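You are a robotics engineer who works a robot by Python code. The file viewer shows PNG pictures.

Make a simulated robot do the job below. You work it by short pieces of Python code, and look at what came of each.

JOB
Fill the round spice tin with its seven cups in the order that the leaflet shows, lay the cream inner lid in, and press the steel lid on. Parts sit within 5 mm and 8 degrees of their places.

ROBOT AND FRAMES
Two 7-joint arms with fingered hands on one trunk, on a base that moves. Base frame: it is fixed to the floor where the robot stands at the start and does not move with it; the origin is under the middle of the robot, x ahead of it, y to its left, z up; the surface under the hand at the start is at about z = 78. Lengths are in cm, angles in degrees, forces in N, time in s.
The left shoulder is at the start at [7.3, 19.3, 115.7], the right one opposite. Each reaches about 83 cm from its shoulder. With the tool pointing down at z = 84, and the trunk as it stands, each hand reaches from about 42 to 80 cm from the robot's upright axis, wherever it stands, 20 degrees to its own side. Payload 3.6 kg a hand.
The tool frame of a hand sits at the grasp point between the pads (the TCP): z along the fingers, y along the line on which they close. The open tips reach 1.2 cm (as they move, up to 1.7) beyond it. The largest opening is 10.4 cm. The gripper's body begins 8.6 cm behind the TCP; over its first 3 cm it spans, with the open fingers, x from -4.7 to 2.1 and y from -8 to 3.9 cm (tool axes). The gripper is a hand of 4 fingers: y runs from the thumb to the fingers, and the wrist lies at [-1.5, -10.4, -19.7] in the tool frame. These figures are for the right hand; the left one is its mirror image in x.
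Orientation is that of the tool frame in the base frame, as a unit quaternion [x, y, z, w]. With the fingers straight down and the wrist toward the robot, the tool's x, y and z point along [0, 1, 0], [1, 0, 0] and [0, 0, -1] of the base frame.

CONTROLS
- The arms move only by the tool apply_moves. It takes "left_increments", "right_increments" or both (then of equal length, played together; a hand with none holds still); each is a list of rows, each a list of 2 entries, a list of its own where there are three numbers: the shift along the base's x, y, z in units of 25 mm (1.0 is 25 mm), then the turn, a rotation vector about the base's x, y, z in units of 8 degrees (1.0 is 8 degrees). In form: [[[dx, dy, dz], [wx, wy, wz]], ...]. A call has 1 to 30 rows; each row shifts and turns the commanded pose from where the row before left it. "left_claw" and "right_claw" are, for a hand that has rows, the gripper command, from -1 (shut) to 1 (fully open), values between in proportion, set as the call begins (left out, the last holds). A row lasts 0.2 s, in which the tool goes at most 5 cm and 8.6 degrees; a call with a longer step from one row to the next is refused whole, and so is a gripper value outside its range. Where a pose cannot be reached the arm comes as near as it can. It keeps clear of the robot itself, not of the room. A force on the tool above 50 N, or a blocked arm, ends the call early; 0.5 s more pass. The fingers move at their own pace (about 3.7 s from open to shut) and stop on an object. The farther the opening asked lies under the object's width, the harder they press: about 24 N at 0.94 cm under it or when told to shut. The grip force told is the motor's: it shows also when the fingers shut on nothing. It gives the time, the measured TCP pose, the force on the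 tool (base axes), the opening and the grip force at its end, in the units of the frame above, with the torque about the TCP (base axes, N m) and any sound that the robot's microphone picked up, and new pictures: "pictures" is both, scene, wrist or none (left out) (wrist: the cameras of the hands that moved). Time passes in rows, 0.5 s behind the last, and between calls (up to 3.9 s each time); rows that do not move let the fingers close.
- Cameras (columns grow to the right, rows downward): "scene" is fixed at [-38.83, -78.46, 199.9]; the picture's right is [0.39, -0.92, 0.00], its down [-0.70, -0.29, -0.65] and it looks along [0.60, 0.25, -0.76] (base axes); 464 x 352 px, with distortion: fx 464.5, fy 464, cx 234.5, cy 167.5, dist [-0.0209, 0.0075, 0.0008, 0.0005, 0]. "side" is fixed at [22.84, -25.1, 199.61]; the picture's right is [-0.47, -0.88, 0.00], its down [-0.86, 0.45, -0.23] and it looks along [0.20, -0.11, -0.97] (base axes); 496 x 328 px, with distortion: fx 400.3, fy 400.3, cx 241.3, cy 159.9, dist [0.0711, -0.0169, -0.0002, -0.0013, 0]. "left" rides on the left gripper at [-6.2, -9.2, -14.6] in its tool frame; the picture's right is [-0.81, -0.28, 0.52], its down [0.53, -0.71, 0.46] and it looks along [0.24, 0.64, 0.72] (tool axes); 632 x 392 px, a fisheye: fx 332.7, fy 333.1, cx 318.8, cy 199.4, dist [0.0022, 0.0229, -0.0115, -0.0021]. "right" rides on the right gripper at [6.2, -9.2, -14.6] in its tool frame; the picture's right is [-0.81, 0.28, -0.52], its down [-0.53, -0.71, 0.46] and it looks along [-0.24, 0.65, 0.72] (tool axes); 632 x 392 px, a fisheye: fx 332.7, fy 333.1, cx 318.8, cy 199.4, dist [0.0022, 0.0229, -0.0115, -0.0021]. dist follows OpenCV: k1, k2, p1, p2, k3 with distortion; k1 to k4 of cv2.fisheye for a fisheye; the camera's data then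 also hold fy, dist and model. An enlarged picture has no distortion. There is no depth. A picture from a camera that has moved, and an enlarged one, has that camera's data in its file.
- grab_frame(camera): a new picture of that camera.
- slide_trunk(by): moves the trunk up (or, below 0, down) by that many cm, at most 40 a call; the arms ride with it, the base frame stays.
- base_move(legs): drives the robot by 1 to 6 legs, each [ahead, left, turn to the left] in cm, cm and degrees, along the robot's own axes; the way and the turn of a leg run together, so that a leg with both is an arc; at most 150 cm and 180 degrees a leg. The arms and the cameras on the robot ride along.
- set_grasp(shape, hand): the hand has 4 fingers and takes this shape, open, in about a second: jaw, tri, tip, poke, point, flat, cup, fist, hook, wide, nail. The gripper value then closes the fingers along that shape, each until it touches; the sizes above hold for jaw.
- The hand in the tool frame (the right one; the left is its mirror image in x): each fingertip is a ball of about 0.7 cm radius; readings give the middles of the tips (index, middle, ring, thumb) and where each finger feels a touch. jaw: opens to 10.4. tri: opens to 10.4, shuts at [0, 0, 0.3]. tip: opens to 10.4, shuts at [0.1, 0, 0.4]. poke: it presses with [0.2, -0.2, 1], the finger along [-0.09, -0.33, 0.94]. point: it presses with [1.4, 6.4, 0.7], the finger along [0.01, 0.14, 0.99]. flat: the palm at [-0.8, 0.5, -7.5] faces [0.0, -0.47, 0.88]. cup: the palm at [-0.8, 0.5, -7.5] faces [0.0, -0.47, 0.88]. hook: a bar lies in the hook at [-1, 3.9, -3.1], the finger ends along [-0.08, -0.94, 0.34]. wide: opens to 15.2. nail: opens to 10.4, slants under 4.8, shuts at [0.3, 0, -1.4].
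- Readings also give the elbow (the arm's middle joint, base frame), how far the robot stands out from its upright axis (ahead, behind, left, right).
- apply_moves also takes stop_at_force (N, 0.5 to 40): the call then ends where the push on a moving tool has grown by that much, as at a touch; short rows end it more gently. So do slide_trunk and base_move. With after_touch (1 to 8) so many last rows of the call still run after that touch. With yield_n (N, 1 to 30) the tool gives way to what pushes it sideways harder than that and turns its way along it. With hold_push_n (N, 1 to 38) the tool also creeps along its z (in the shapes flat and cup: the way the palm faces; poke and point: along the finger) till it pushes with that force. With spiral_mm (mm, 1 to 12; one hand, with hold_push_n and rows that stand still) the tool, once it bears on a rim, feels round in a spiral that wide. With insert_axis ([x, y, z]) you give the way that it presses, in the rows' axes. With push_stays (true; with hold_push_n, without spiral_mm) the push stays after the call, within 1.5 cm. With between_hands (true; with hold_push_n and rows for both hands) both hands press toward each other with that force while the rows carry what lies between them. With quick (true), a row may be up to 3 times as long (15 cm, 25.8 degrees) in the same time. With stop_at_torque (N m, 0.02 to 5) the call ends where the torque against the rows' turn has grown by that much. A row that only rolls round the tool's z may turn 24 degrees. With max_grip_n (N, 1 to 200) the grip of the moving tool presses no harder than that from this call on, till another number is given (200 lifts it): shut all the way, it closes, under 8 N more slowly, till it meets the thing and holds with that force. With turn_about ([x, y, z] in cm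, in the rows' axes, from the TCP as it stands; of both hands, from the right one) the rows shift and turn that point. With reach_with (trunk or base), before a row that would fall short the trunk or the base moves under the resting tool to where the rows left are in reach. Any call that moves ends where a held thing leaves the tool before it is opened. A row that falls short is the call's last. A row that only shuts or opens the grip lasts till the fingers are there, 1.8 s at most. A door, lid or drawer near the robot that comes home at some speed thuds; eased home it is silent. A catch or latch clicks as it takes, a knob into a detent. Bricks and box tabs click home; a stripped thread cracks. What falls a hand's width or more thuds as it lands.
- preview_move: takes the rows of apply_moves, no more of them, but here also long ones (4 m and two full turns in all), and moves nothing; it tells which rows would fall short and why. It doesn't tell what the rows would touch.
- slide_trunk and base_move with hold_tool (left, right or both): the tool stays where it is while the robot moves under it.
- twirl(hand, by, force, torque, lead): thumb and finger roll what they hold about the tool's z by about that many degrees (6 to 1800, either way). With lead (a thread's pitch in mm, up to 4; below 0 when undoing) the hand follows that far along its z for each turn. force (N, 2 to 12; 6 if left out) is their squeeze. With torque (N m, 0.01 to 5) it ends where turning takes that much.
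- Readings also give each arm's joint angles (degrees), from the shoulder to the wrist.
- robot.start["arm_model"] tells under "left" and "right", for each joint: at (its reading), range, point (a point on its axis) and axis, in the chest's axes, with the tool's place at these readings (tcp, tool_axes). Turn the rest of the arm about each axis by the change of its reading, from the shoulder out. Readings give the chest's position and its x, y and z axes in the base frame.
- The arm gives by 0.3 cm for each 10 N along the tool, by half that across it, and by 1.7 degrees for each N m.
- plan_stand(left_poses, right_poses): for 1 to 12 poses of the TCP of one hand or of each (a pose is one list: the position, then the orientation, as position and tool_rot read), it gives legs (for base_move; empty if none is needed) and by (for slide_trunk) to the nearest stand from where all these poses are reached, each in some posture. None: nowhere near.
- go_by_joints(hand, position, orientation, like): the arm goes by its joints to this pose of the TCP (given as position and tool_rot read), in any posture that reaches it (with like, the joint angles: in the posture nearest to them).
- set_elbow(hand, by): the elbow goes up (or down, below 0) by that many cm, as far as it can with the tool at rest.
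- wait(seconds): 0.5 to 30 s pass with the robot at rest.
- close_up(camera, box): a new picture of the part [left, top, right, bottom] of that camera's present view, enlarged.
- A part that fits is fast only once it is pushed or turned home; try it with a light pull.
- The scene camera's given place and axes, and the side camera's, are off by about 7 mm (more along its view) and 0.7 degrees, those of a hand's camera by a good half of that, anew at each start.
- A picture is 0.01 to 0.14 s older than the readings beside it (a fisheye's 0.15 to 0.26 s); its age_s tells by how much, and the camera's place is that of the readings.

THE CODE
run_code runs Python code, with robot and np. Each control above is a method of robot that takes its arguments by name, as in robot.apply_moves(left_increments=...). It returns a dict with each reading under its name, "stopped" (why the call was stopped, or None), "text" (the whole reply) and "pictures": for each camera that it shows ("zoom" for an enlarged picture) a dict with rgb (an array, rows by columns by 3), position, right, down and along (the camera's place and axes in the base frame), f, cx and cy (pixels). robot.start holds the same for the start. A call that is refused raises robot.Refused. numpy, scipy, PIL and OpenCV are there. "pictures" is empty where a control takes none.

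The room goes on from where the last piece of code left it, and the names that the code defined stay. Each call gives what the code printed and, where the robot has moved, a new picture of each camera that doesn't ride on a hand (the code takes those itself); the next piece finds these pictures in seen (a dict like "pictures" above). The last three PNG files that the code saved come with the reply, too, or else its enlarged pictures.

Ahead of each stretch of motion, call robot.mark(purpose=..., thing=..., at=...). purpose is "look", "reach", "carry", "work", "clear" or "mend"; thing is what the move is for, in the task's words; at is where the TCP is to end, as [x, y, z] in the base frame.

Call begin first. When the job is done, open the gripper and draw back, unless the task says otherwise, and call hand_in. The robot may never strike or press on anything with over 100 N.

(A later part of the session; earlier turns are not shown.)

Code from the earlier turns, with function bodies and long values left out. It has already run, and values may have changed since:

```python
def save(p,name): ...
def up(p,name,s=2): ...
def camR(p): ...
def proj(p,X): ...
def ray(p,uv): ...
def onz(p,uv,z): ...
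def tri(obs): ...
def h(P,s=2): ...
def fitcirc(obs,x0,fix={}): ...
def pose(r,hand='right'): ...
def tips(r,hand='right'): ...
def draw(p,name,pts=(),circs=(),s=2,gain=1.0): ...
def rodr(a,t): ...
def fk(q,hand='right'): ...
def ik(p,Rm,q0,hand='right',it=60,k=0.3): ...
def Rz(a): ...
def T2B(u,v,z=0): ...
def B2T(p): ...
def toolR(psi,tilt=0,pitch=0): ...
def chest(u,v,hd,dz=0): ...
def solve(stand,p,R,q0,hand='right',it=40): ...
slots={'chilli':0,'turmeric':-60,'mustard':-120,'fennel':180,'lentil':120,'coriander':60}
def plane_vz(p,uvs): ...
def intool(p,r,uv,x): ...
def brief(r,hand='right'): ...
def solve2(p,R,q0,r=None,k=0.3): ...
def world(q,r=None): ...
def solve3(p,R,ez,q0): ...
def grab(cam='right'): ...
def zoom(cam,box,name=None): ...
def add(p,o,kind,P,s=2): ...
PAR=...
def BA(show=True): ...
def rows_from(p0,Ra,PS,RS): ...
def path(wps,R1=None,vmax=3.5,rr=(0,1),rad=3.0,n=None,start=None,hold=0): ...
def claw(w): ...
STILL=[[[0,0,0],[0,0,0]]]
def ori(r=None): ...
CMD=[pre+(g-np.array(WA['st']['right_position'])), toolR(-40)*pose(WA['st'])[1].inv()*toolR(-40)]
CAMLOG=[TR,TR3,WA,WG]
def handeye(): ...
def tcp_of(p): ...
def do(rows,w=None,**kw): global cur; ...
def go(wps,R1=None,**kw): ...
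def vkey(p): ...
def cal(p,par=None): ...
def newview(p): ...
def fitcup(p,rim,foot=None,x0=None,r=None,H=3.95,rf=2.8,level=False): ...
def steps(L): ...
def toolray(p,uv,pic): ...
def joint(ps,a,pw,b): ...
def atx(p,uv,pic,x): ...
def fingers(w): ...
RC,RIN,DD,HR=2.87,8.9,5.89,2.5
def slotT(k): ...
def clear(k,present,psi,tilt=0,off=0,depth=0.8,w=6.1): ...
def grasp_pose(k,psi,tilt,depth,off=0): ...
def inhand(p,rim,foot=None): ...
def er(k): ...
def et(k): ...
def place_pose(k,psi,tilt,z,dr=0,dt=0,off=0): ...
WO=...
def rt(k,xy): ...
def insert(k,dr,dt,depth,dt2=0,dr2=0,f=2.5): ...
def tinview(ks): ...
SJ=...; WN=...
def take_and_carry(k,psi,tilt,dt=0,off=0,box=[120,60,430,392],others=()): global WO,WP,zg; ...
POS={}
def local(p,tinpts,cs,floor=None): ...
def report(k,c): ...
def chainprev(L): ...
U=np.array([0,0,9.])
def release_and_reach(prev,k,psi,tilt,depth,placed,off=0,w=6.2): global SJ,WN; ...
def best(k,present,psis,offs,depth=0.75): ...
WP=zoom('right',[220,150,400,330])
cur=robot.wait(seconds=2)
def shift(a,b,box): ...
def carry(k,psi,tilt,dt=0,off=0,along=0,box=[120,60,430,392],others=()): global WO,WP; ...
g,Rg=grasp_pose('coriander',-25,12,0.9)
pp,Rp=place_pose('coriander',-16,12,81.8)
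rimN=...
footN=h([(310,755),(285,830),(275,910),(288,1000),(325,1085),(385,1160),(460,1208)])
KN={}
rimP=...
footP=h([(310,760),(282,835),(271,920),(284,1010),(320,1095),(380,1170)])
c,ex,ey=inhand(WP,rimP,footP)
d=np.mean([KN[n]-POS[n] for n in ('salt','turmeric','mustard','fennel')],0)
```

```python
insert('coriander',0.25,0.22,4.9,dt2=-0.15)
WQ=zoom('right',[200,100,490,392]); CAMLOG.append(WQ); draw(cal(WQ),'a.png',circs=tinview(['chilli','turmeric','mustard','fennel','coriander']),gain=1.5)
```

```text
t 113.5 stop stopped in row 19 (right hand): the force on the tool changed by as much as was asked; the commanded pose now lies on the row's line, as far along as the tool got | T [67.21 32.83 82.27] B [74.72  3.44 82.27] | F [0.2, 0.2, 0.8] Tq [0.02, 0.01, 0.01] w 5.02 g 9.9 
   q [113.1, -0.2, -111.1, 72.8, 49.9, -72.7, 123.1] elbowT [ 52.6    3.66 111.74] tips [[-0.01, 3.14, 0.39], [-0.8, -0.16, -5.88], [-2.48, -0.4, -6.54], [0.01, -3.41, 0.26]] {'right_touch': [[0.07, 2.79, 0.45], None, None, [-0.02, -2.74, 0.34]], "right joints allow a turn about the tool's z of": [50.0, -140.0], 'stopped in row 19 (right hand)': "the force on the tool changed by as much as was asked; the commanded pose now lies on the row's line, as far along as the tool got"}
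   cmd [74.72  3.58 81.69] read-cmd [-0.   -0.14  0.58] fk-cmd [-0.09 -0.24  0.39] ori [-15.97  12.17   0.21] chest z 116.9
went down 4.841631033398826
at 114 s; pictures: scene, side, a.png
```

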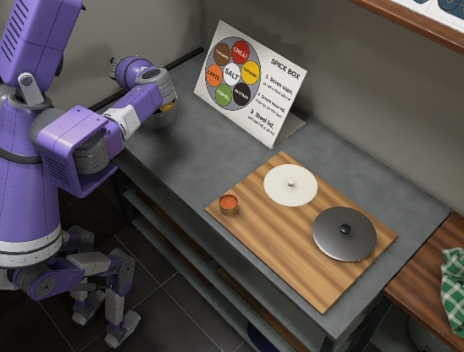

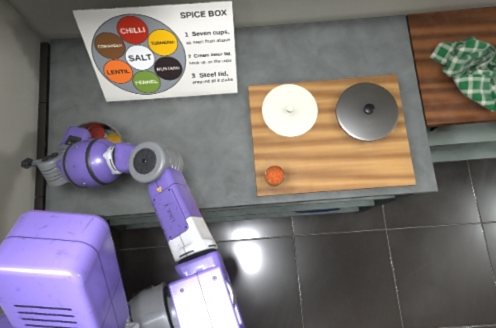

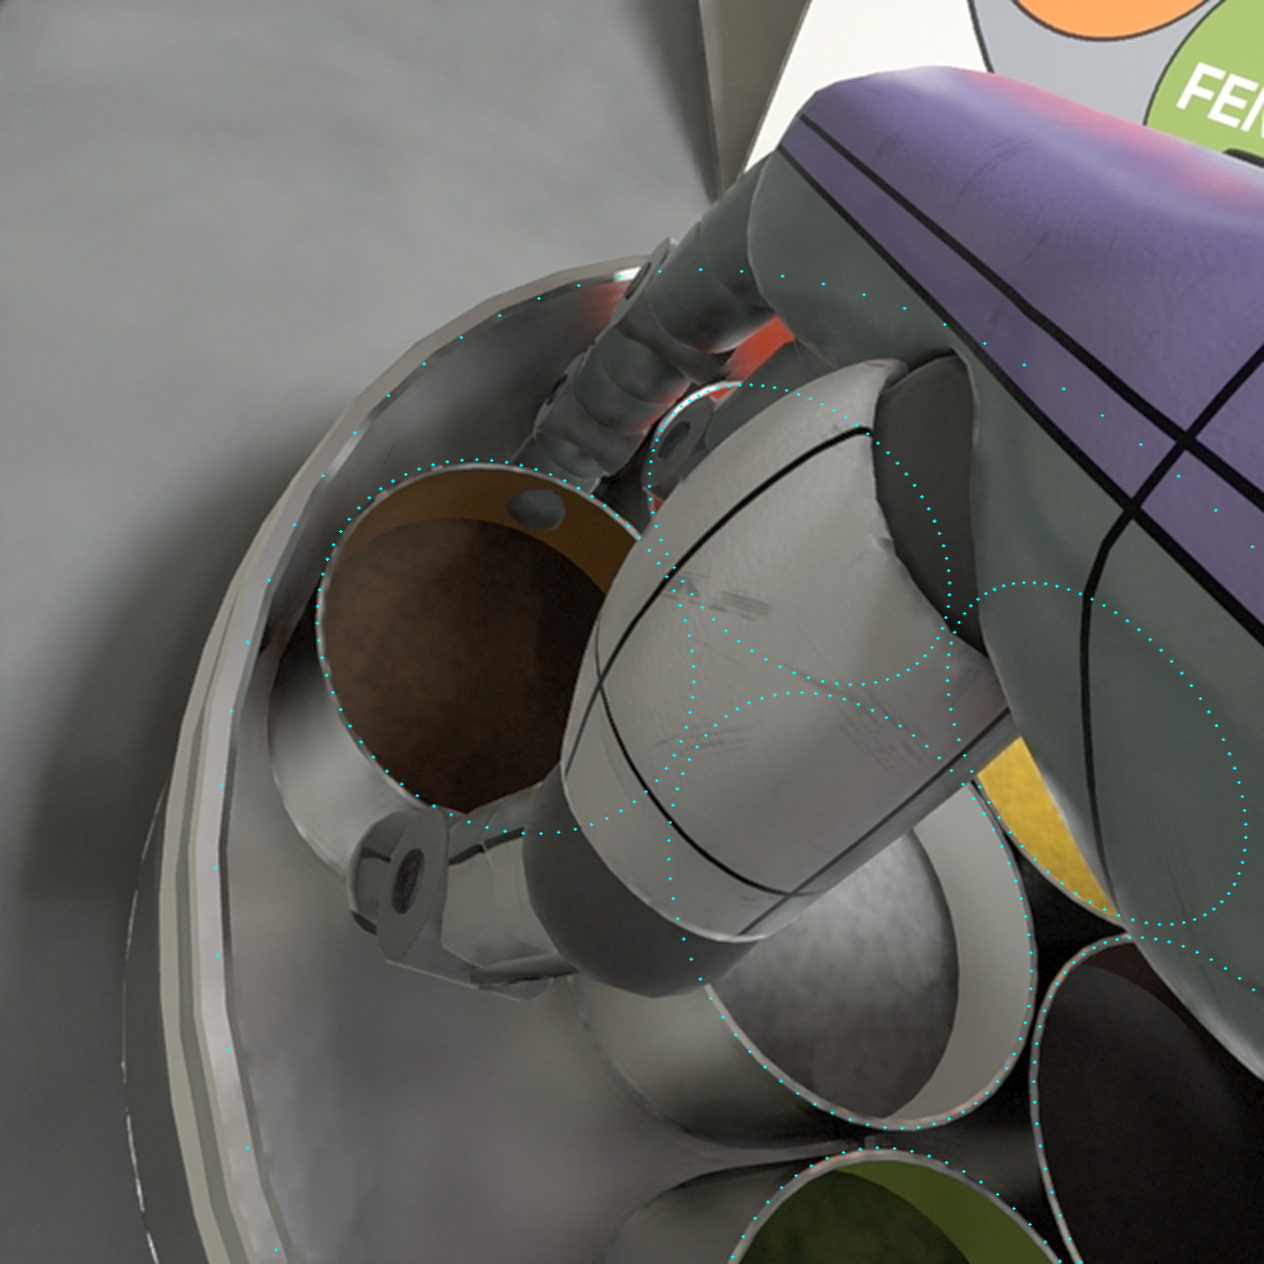

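```python
CMD[0]=CMD[0]+[0,-0.08,0]
g,Rg=grasp_pose('lentil',-5,6,0.8,0.45); pp,Rp=place_pose('lentil',29,6,81.9,off=0.72)
chainprev([(CMD[0]+U,CMD[1]),(g+U,Rg),(g,Rg),(g+U,Rg),(pp+U+[0,0,1],Rp),(pp,Rp)])
release_and_reach('coriander','lentil',-5,6,0.8,['chilli','turmeric','mustard','fennel','coriander','lentil'],off=0.45,w=6.1)
```

```text
right hand would fall short: row 5 (row 5: joint 4 at its end (1 is at the shoulder); short by 47.8 cm and 28.0 degrees; another posture of the arm reaches the last pose; with reach_with the robot looks for a place from which the rows are in reach)
right fingertips at the last pose, as now bent (base frame): [[72.4, 6.9, 81.6], [69.2, 5.1, 87.8], [69.2, 3.3, 88.3], [65.9, 6.2, 81.8]]
19 every row is in reach
right fingertips at the last pose, as now bent (base frame): [[41.6, -45.3, 86.5], [38.0, -45.0, 92.6], [36.9, -46.4, 93.2], [35.8, -42.2, 86.6]]
t 115.0 stop None | T [67.22 32.84 82.25] B [74.73  3.44 82.25] | F [0.1, 0.7, 0.4] Tq [0.01, 0.01, -0.04] w 6.05 g 0.0 
   q [113.1, -0.2, -111.1, 72.8, 49.8, -72.7, 123.2] elbowT [ 52.6    3.66 111.74] tips [[0.05, 3.68, 0.38], [-0.81, -0.36, -4.77], [-2.51, -0.68, -5.58], [-0.01, -3.88, 0.34]] {'left_mean force': [0.07, -0.07, 0.11], 'right_mean force': [0.03, 0.19, 0.0], "right joints allow a turn about the tool's z of": [50.0, -140.0]}
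   cmd [74.72  3.5  82.2 ] read-cmd [ 0.01 -0.06  0.05] fk-cmd [-0.05 -0.17 -0.09] ori [-15.97  12.17   0.21] chest z 116.9
t 119.1 stop None | T [ 52.92 -24.94  86.85] B [ 38.66 -43.9   86.85] | F [-0.3, -0.8, 0.4] Tq [-0.02, 0.0, 0.01] w 6.08 g 0.1 
   q [125.0, 123.2, -114.7, 132.2, 54.1, -44.8, 43.7] elbowT [ 15.99 -37.19 113.13] tips [[0.05, 3.68, 0.38], [-0.75, -0.4, -4.76], [-2.59, -0.69, -5.36], [-0.01, -3.88, 0.34]] {"right joints allow a turn about the tool's z of": [120.0, -20.0]}
   cmd [ 38.85 -43.8   87.04] read-cmd [-0.19 -0.1  -0.19] fk-cmd [-0.17 -0.21 -0.21] ori [-5.2   6.07  0.13] chest z 116.87
t 120.1 stop None | T [ 53.04 -24.84  82.77] B [ 38.81 -43.86  82.77] | F [-0.3, 0.2, 0.1] Tq [-0.03, 0.01, 0.01] w 7.26 g 0.1 
   q [128.1, 121.2, -125.2, 128.9, 45.4, -40.1, 48.1] elbowT [ 17.13 -37.53 112.1 ] tips [[0.0, 4.37, 0.34], [-0.75, -0.4, -4.76], [-2.59, -0.69, -5.36], [0.04, -4.5, 0.35]] {"right joints allow a turn about the tool's z of": [120.0, -20.0]}
   cmd [ 38.85 -43.8   83.04] read-cmd [-0.04 -0.06 -0.27] fk-cmd [-0.15 -0.09 -0.24] ori [-5.04  6.23  0.16] chest z 116.95
at 120 s; pictures: scene, side, a.png, b.png
```

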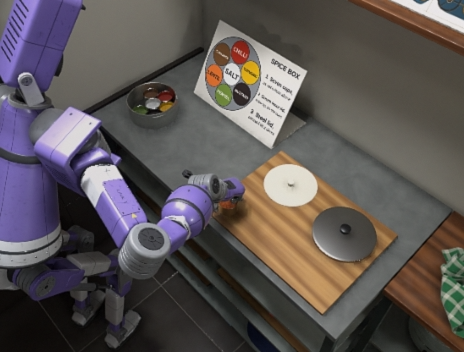

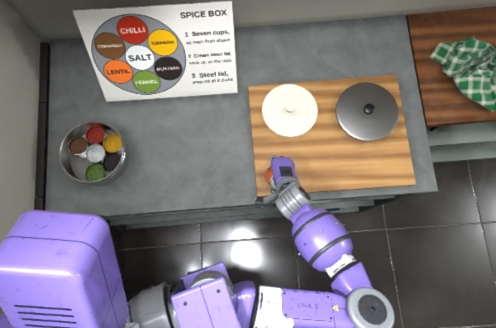

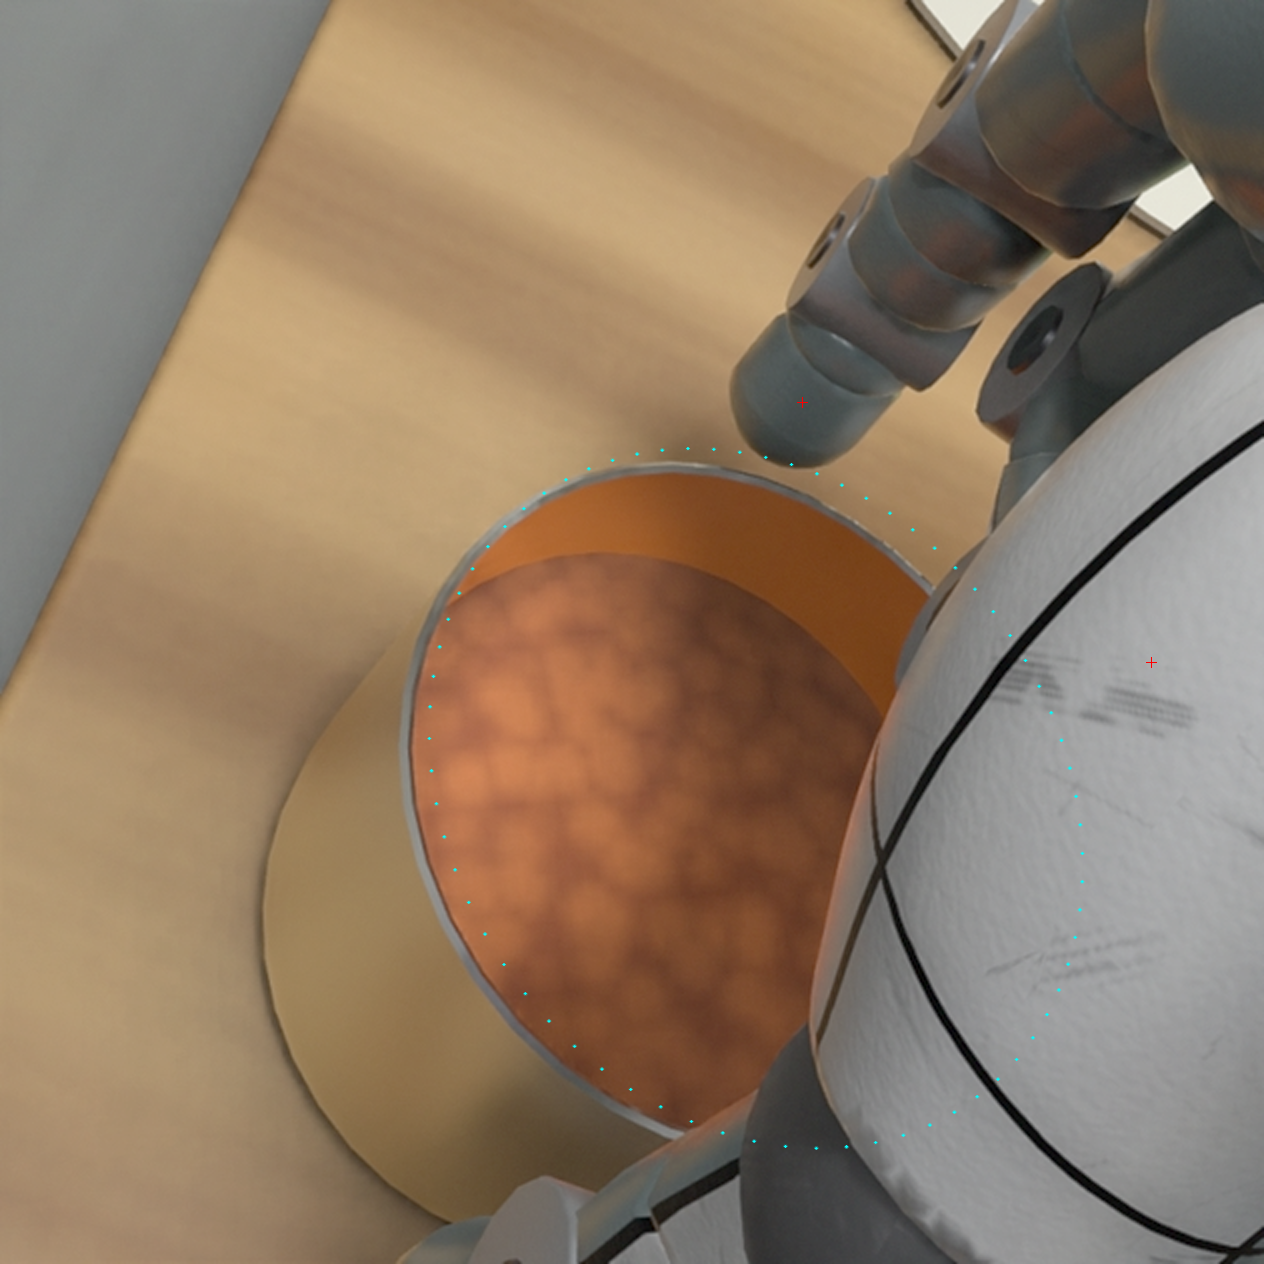

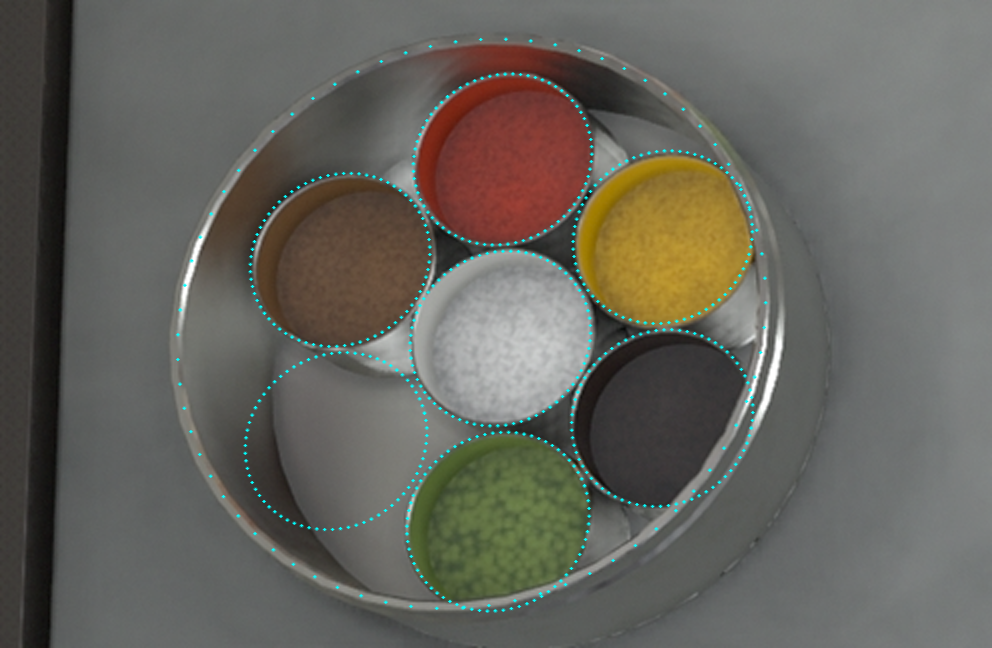

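```python
rimN=h([(675,468),(600,477),(525,511),(462,570),(422,645),(406,740),(420,855),(462,960),(530,1045),(610,1104),(670,1132),(770,485),(850,521),(920,577)])
footN=h([(325,722),(285,795),(264,890),(270,985),(305,1080),(360,1158),(425,1212)])
inhand(WN,rimN); c,ex,ey=inhand(WN,rimN,footN)
for n,P in {'salt':[(510,249),(442,277),(413,343),(433,402),(493,424),(563,396),(595,327),(572,271)],'coriander':[(348,174),(283,201),(254,265),(277,326),(337,349),(405,320),(435,255),(413,197)]}.items():
    q,e=fitcirc([(cal(SJ),h(P))],[*(PAR['tin']+(DD*er(n) if n!='salt' else 0)),82.74,2.84],{'z':82.74,'r':2.84}); KN[n]=q[:2]; print(n,q[:2],e)
for r_ in (5.8,5.85,5.9):
  for t_ in (-0.05,0,0.05):
    tg=PAR['tin']+r_*er('lentil')+t_*et('lentil'); print(r_,t_,{n:round(float(np.linalg.norm(tg-KN[n])-5.75),2) for n in ('salt','coriander','fennel')})
```

```text
rim [ 38.64 -44.16  83.12] foot [ 38.64 -44.16  79.17] rms 0.011 | from pinch: across -0.37 along -0.04 up 0.67 | lean across 0.0 along -0.0
rim [ 38.68 -44.19  83.04] foot [ 38.75 -44.16  79.09] rms 0.022 | from pinch: across -0.38 along 0.00 up 0.58 | lean across -0.9 along -0.8
salt [69.95 -0.17] 0.049
coriander [74.6   3.31] 0.036
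5.8 -0.05 {'salt': 0.17, 'coriander': -0.01, 'fennel': 0.2}
5.8 0 {'salt': 0.17, 'coriander': 0.03, 'fennel': 0.16}
5.8 0.05 {'salt': 0.17, 'coriander': 0.07, 'fennel': 0.12}
5.85 -0.05 {'salt': 0.22, 'coriander': 0.01, 'fennel': 0.23}
5.85 0 {'salt': 0.22, 'coriander': 0.05, 'fennel': 0.19}
5.85 0.05 {'salt': 0.22, 'coriander': 0.1, 'fennel': 0.14}
5.9 -0.05 {'salt': 0.27, 'coriander': 0.04, 'fennel': 0.25}
5.9 0 {'salt': 0.27, 'coriander': 0.08, 'fennel': 0.21}
5.9 0.05 {'salt': 0.27, 'coriander': 0.12, 'fennel': 0.17}
at 120 s; pictures: none, as the robot has not moved
```

```python
WN2=zoom('right',[220,150,400,330]); print(WN['position'],WN2['position'],WN['age_s'],WN2['age_s'],shift(WN,WN2,(430,600,800,1000))); print(tcp_of(WN2)[0],CMD[0])
draw(cal(WN2),'a.png',tips(cur),circs=[(*PAR['lentil'],*PAR['Kcuprim'])],gain=1.5)
```

```text
[ 32.99 -35.37  98.04] [ 32.99 -35.37  98.04] 0.199 0.199 [ 0.04 -0.09]
[ 38.86 -43.84  82.77] [ 38.85 -43.8   83.04]
at 120 s; pictures: a.png
```

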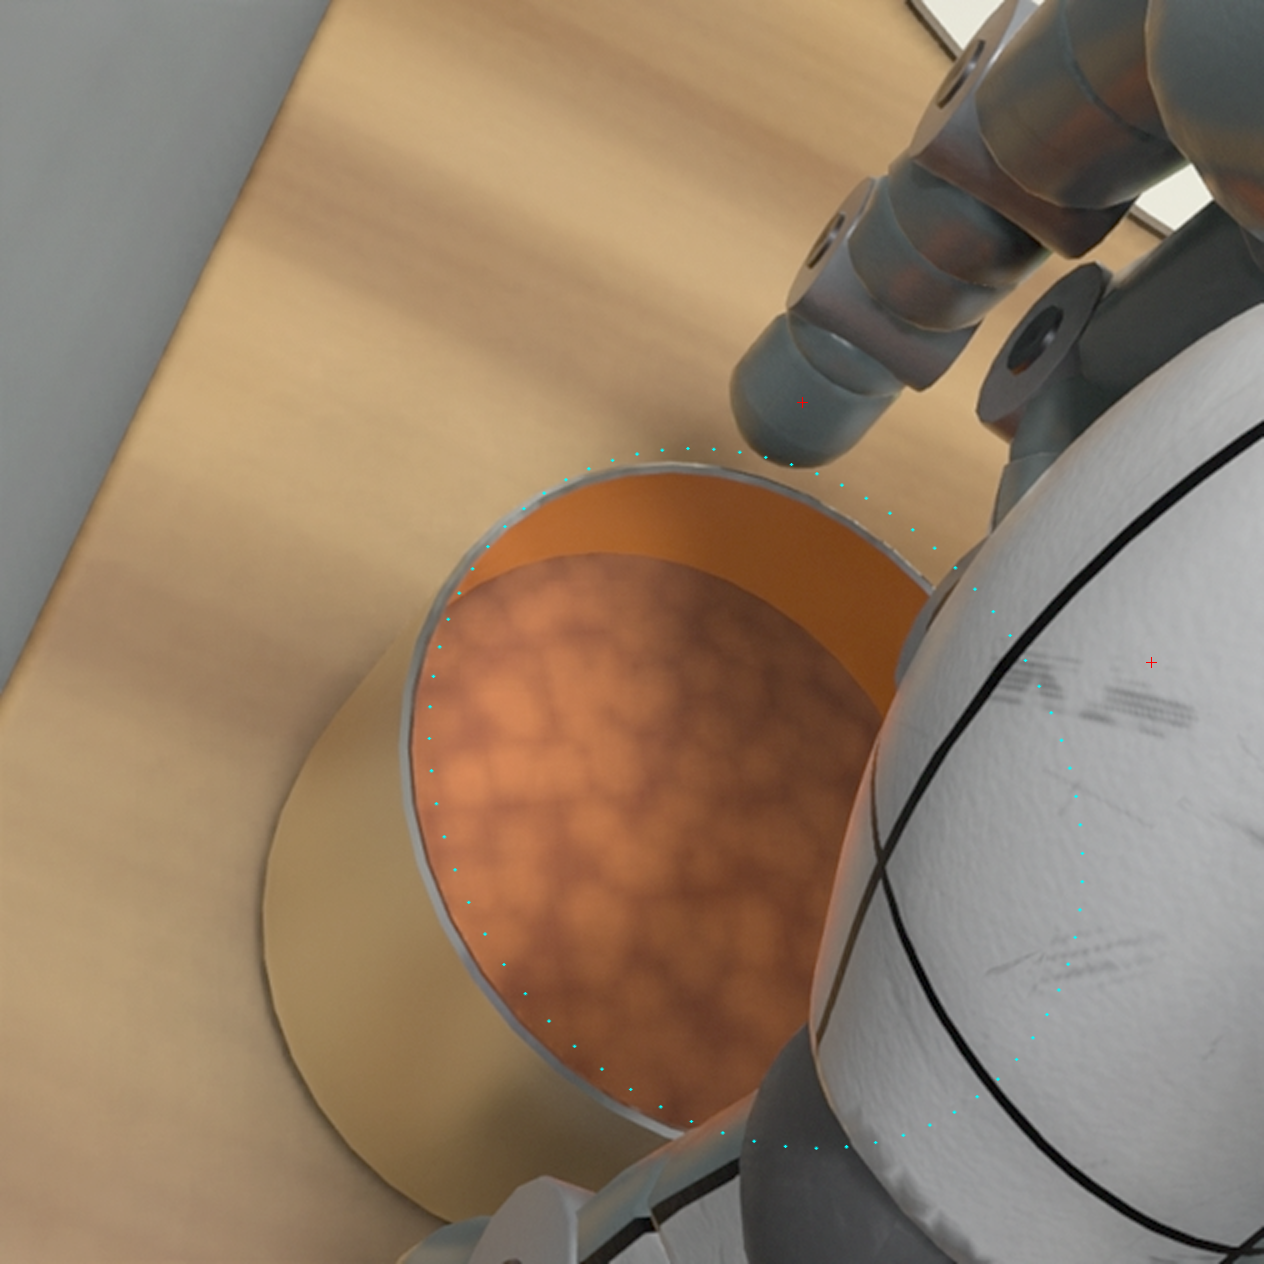

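```python
xh=toolR(-5).apply([1,0,0])
r=do(steps([0.06*xh])+STILL*4,w=4.4,max_grip_n=10)
WP=zoom('right',[220,150,400,330]); CAMLOG.append(WP); draw(cal(WP),'b.png',gain=1.5)
```

```text
t 122.1 stop None | T [ 52.99 -24.78  82.77] B [ 38.79 -43.79  82.77] | F [-0.8, -0.2, -1.0] Tq [-0.03, 0.02, 0.04] w 4.98 g 10.2 
   q [128.2, 121.2, -125.4, 128.8, 45.1, -40.0, 48.3] elbowT [ 17.13 -37.53 112.1 ] tips [[0.05, 3.21, 0.43], [-0.77, -0.28, -5.82], [-2.52, -0.46, -6.51], [0.04, -3.26, 0.22]] {'left_mean force': [0.01, 0.1, -0.3], 'right_mean force': [-0.16, 0.34, -0.22], 'right_touch': [[-0.12, 2.74, 0.43], None, None, [-0.16, -2.84, 0.29]], "right joints allow a turn about the tool's z of": [120.0, -20.0]}
   cmd [ 38.87 -43.74  83.04] read-cmd [-0.08 -0.05 -0.27] fk-cmd [-0.06 -0.07 -0.26] ori [-5.2   6.07  0.13] chest z 116.99
at 122 s; pictures: scene, side, b.png
```

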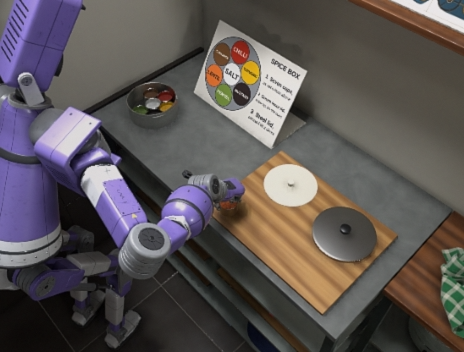

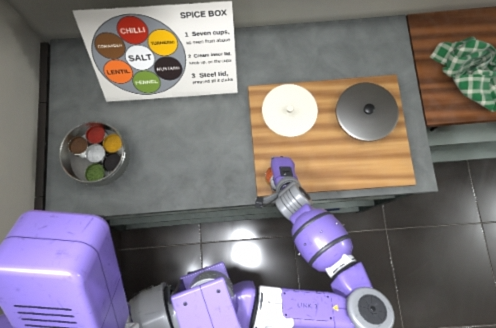

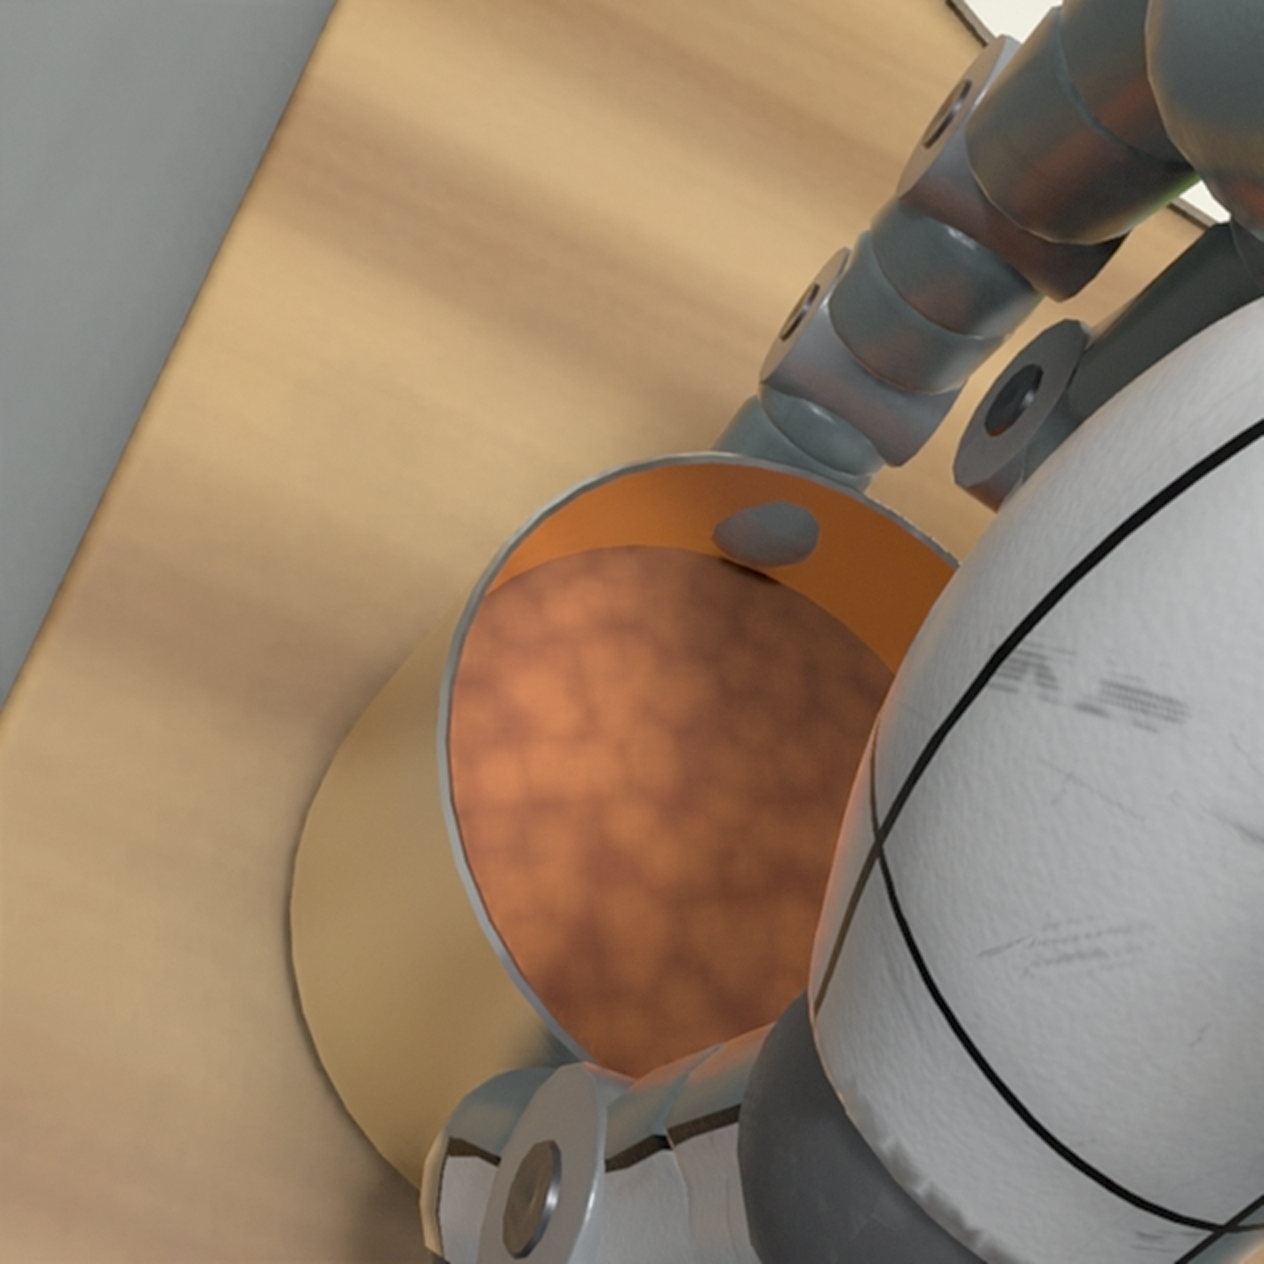

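```python
rimP=h([(705,457),(632,467),(558,503),(498,563),(459,638),(442,735),(452,845),(490,945),(550,1028),(580,1056),(790,471),(875,505),(945,558)])
footP=h([(352,720),(313,795),(292,890),(297,985),(330,1080),(385,1158)])
inhand(WP,rimP); c,ex,ey=inhand(WP,rimP,footP)
print([(ps,*map(float,clear('lentil',['salt','fennel','coriander'],ps,6,-ex,0.75,5.85))) for ps in (26,28,29,30,31,32)])
zg=CMD[0][2]+CMD[1].apply([-0.04,0,0.32])[2]
pp,Rp=place_pose('lentil',29,6,zg-0.8+5.0,dr=-0.35,dt=0.05,off=-ex)
rows=go([np.r_[CMD[0][:2],90],T2B(64,-2,91.5),np.r_[pp[:2],92.5],pp],Rp,vmax=4.4,rr=(0.1,0.86),rad=4,hold=3)
print(len(rows),robot.preview_move(right_increments=rows)['text'])
print(np.array([B2T(x) for x in CMD[0]+np.cumsum(np.array(rows)[:,0]*2.5,0)]))
```

```text
rim [ 38.35 -44.2   83.6 ] foot [ 38.35 -44.2   79.65] rms 0.012 | from pinch: across -0.52 along -0.16 up 1.18 | lean across -0.0 along -0.0
rim [ 38.41 -44.26  83.45] foot [ 38.51 -44.24  79.5 ] rms 0.016 | from pinch: across -0.55 along -0.08 up 1.03 | lean across -1.0 along -1.2
[(26, 0.19, -0.18), (28, 0.3, -0.05), (29, 0.36, -0.02), (30, 0.42, -0.09), (31, 0.39, -0.16), (32, 0.33, -0.23)]
22 every row is in reach
right fingertips at the last pose, as now bent (base frame): [[72.4, 6.3, 86.7], [69.1, 4.6, 92.7], [69.0, 2.8, 93.3], [65.9, 5.7, 86.8]]
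[[ 53.05 -24.71  83.76]
 [ 53.05 -24.71  85.85]
 [ 53.64 -23.48  88.54]
 [ 55.28 -20.09  89.88]
 [ 57.15 -16.2   90.51]
 [ 59.04 -12.26  90.82]
 [ 60.7   -8.21  91.07]
 [ 61.95  -4.02  91.29]
 [ 62.77   0.27  91.49]
 [ 63.15   4.63  91.67]
 [ 63.09   9.01  91.81]
 [ 62.77  13.37  91.94]
 [ 62.42  17.74  92.06]
 [ 62.07  22.11  92.18]
 [ 61.72  26.46  92.13]
 [ 61.4   30.43  91.67]
 [ 61.19  32.99  90.04]
 [ 61.19  33.03  87.96]
 [ 61.19  33.03  87.24]
 [ 61.19  33.03  87.24]
 [ 61.19  33.03  87.24]
 [ 61.19  33.03  87.24]]
at 122 s; pictures: scene, side
```

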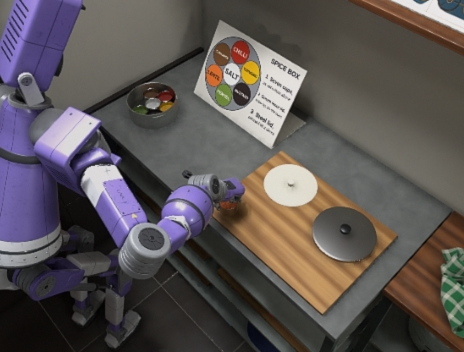

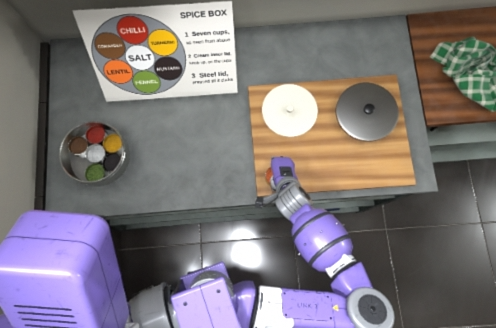

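```python
CMD[0]=CMD[0]+[0,0,-0.2]
robot.mark(purpose='carry',thing='lentil cup',at=[float(pp[0]),float(pp[1]),82.0])
do(rows)
WO=zoom('right',[200,100,490,392]); CAMLOG.append(WO); draw(cal(WO),'a.png',circs=tinview(['chilli','turmeric','mustard','fennel','coriander']),gain=1.5)
WP=zoom('right',[220,150,400,330]); draw(cal(WP),'b.png',gain=1.5)
SJ2=zoom('side',[52,118,136,186]); draw(cal(SJ2),'c.png',gain=1.4)
```

```text
t 126.7 stop None | T [61.12 32.92 87.29] B [69.17  5.94 87.29] | F [0.8, 0.1, -0.2] Tq [-0.03, -0.05, 0.0] w 4.97 g 9.5 
   q [119.2, 12.2, -107.8, 94.0, 50.8, -58.0, 86.8] elbowT [ 54.28  -2.97 115.1 ] tips [[0.05, 3.21, 0.43], [-0.83, -0.21, -5.82], [-2.52, -0.46, -6.51], [0.04, -3.26, 0.22]] {'left_mean force': [-0.56, 0.25, 0.39], 'right_mean force': [0.14, -0.35, -0.39], 'right_touch': [[-0.11, 2.87, 0.39], None, None, [-0.12, -2.84, 0.31]], "right joints allow a turn about the tool's z of": [100.0, -40.0]}
   cmd [69.27  6.01 87.04] read-cmd [-0.1  -0.07  0.25] fk-cmd [-0.14 -0.14  0.2 ] ori [28.84  6.01  0.04] chest z 117.11
at 127 s; pictures: scene, side, a.png, b.png, c.png
```

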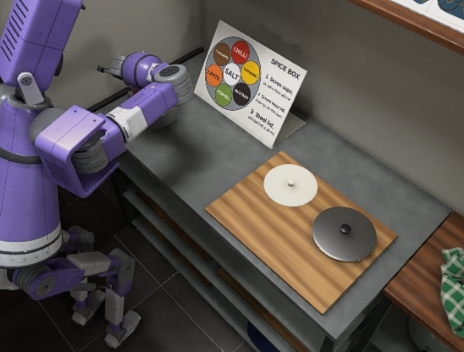

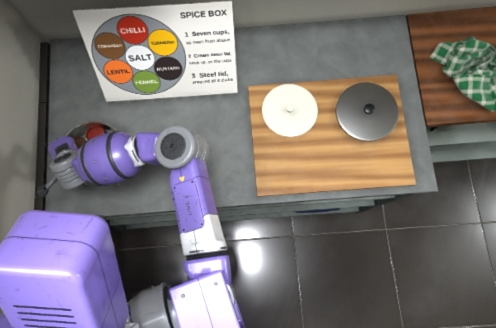

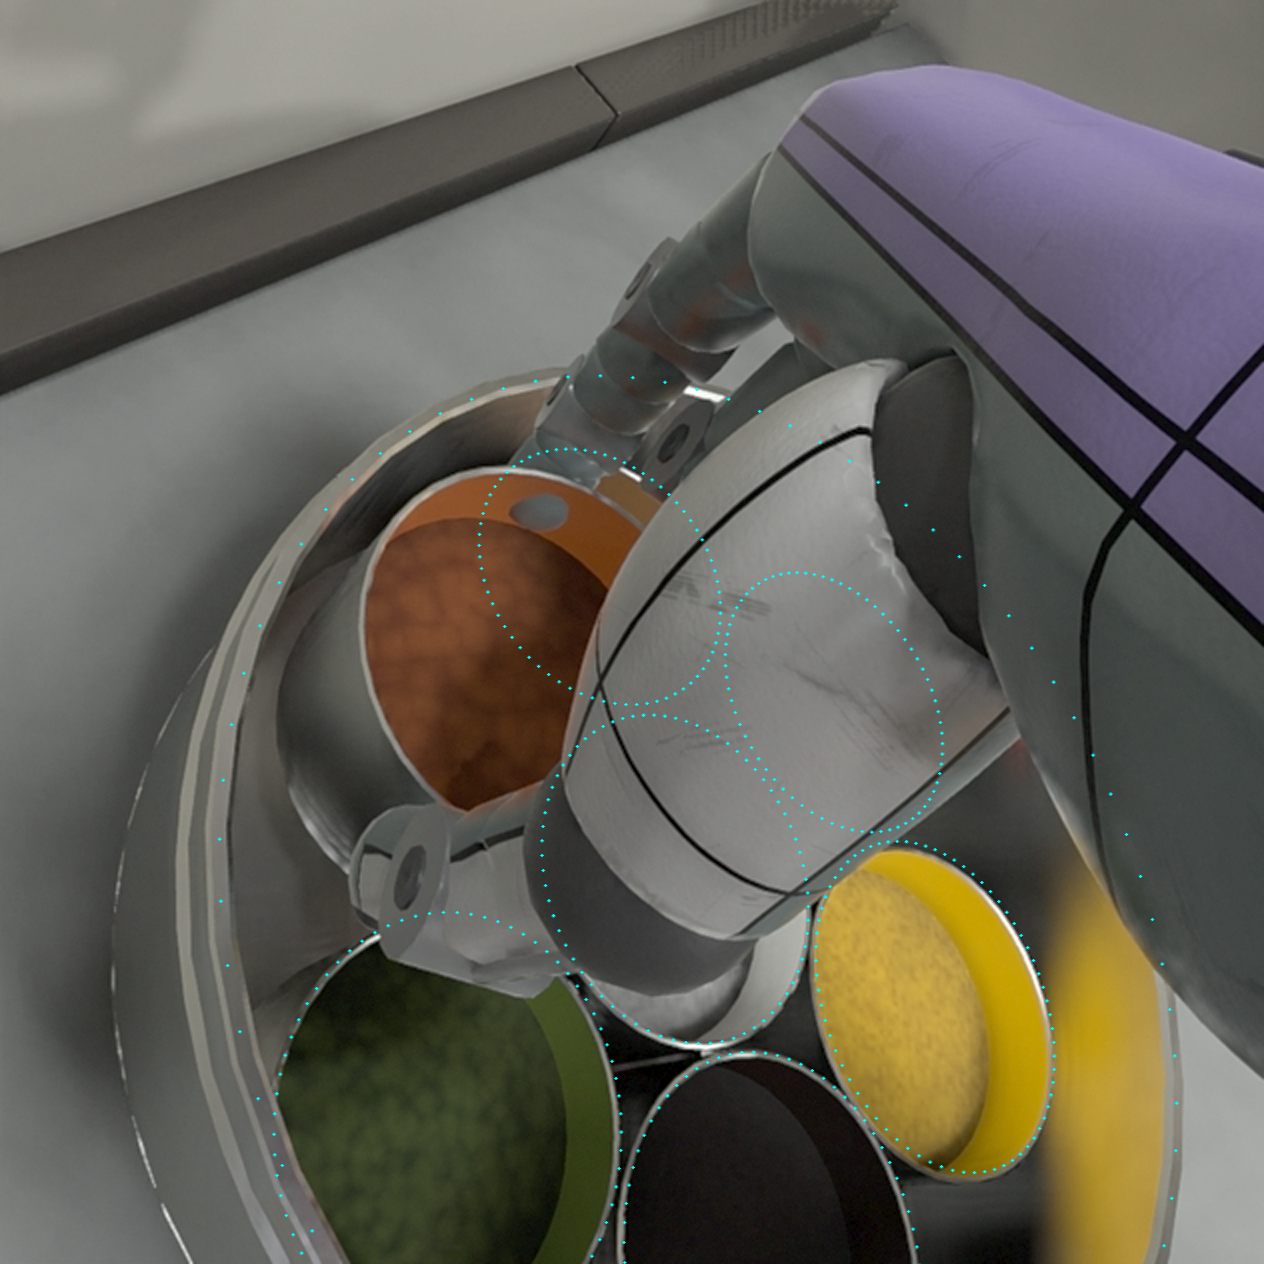

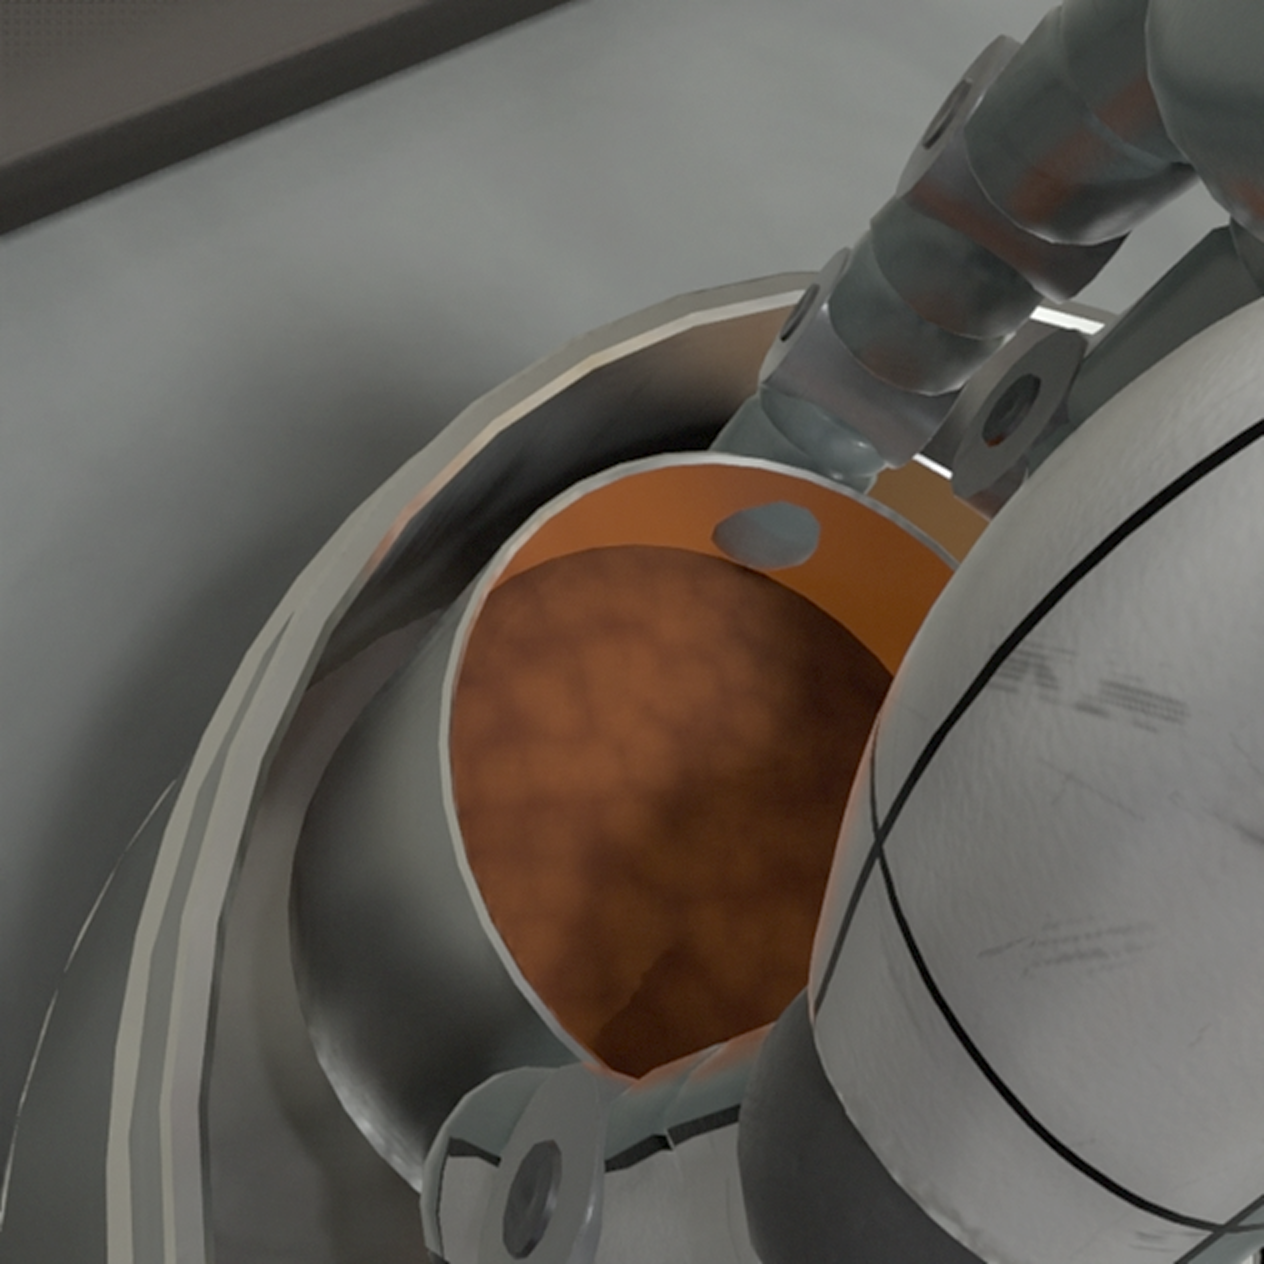

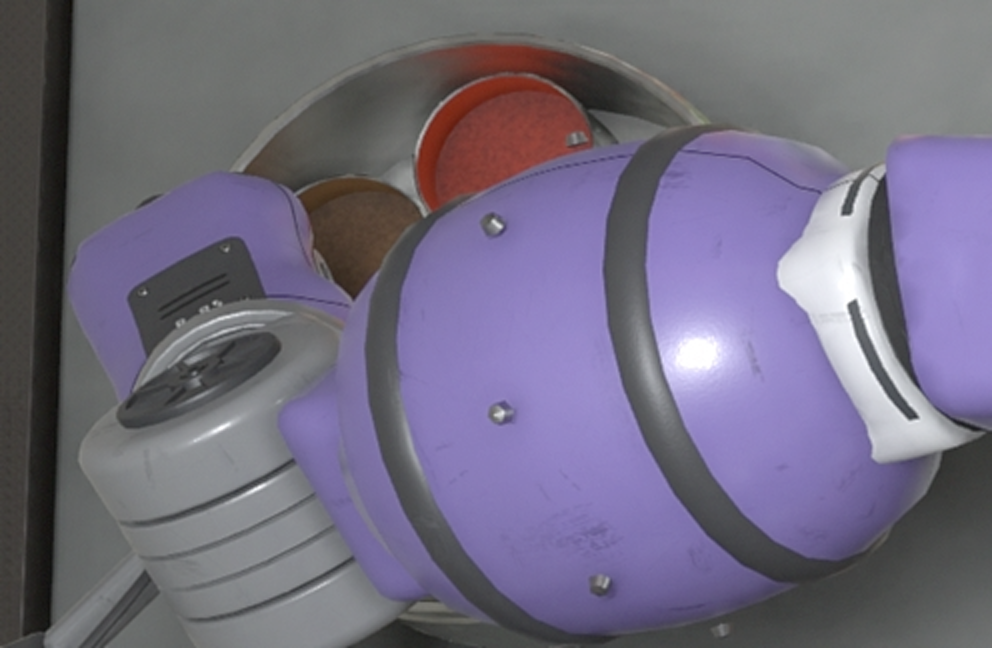

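```python
local(WO,h([(550,380),(490,390),(430,420),(375,462),(325,512),(283,575),(250,650),(229,730),(217,820),(216,900),(225,990),(246,1090),(280,1185),(310,1250),(1165,1010),(1173,1100),(1170,1180),(1160,1250),(705,390)]),
 {'salt':h([(595,992),(625,1022),(660,1041),(700,1048),(745,1037),(785,1003),(804,955),(807,920)]),
  'turmeric':h([(900,849),(945,863),(990,901),(1030,965),(1050,1040),(1047,1110),(1020,1162),(975,1179),(920,1162),(870,1117),(830,1040),(814,960),(821,905)]),
  'mustard':h([(750,1053),(700,1062),(655,1100),(628,1160),(621,1230),(810,1071),(860,1115),(897,1180),(912,1245)]),
  'fennel':h([(365,944),(325,982),(293,1035),(279,1085),(572,985),(598,1035),(613,1100),(613,1170),(597,1235)])})
rimP=h([(707,457),(634,467),(560,503),(500,563),(461,638),(445,735),(455,845),(493,945),(553,1028),(583,1056),(792,471),(877,505),(947,558)])
footP=h([(352,720),(313,795),(291,890),(296,985),(329,1080),(384,1158)])
c,ex,ey=inhand(WP,rimP,footP); report('lentil',c)
for n in ('salt','turmeric','mustard','fennel'): print(n,KN[n]-POS[n])
d=np.mean([KN[n]-POS[n] for n in ('salt','turmeric','mustard','fennel')],0); print('to side frame',d,rt('lentil',c[0][:2]+d),rt('lentil',c[1][:2]+d))
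X=onz(cal(WP),h([(932,465)]),82.74); print('coriander far rim check',np.linalg.norm(X[0,:2]+d-KN['coriander']))
```

```text
view [ 0.04 -0.08 -0.01  0.02 -0.04  0.05] rms 1.0
salt [69.97 -0.12] [ 0.02 -0.08]
turmeric [70.52 -5.95] [ 5.94 -0.05]
mustard [65.27 -3.48] [5.8  0.04]
fennel [64.55  2.33] [5.9  0.04]
rim [69.19  5.32 87.86] foot [69.26  5.4  83.91] rms 0.015 | from pinch: across -0.56 along -0.05 up 1.13 | lean across -1.0 along -1.1
rim r,t [5.42 0.2 ] foot r,t [5.48 0.12] salt [-0.08 -0.01]
radial range 5.67 6.03
gaps at slot {'salt': 0.18, 'fennel': 0.16}
salt [-0.02 -0.05]
turmeric [-0.14  0.03]
mustard [-0.12 -0.05]
fennel [-0.03 -0.  ]
to side frame [-0.08 -0.02] [5.41 0.28] [5.48 0.2 ]
coriander far rim check 2.7877999229336154
at 127 s; pictures: none, as the robot has not moved
```

```python
CMD[0]=CMD[0]+[-0.05,-0.05,0.2]
insert('lentil',0.46,-0.11,5.15)
WQ=zoom('right',[200,100,490,392]); CAMLOG.append(WQ); draw(cal(WQ),'a.png',circs=tinview(list(slots)),gain=1.5)
```

```text
t 130.8 stop stopped in row 18 (right hand): the force on the tool changed by as much as was asked; the commanded pose now lies on the row's line, as far along as the tool got | T [61.01 33.42 81.91] B [69.26  6.44 81.91] | F [-0.4, -0.1, 0.8] Tq [0.03, 0.05, -0.02] w 4.97 g 9.8 
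   q [113.4, 9.7, -110.2, 89.2, 44.9, -55.1, 88.9] elbowT [ 53.78  -1.98 112.25] tips [[0.05, 3.21, 0.43], [-0.83, -0.21, -5.82], [-2.52, -0.46, -6.51], [0.04, -3.26, 0.22]] {'right_touch': [[-0.09, 2.69, 0.45], None, None, [-0.14, -2.84, 0.31]], "right joints allow a turn about the tool's z of": [90.0, -40.0], 'stopped in row 18 (right hand)': "the force on the tool changed by as much as was asked; the commanded pose now lies on the row's line, as far along as the tool got"}
   cmd [69.29  6.43 81.64] read-cmd [-0.03  0.01  0.27] fk-cmd [-0.12 -0.01  0.27] ori [28.84  6.01  0.04] chest z 116.93
went down 5.307526021410197
at 131 s; pictures: scene, side, a.png
```

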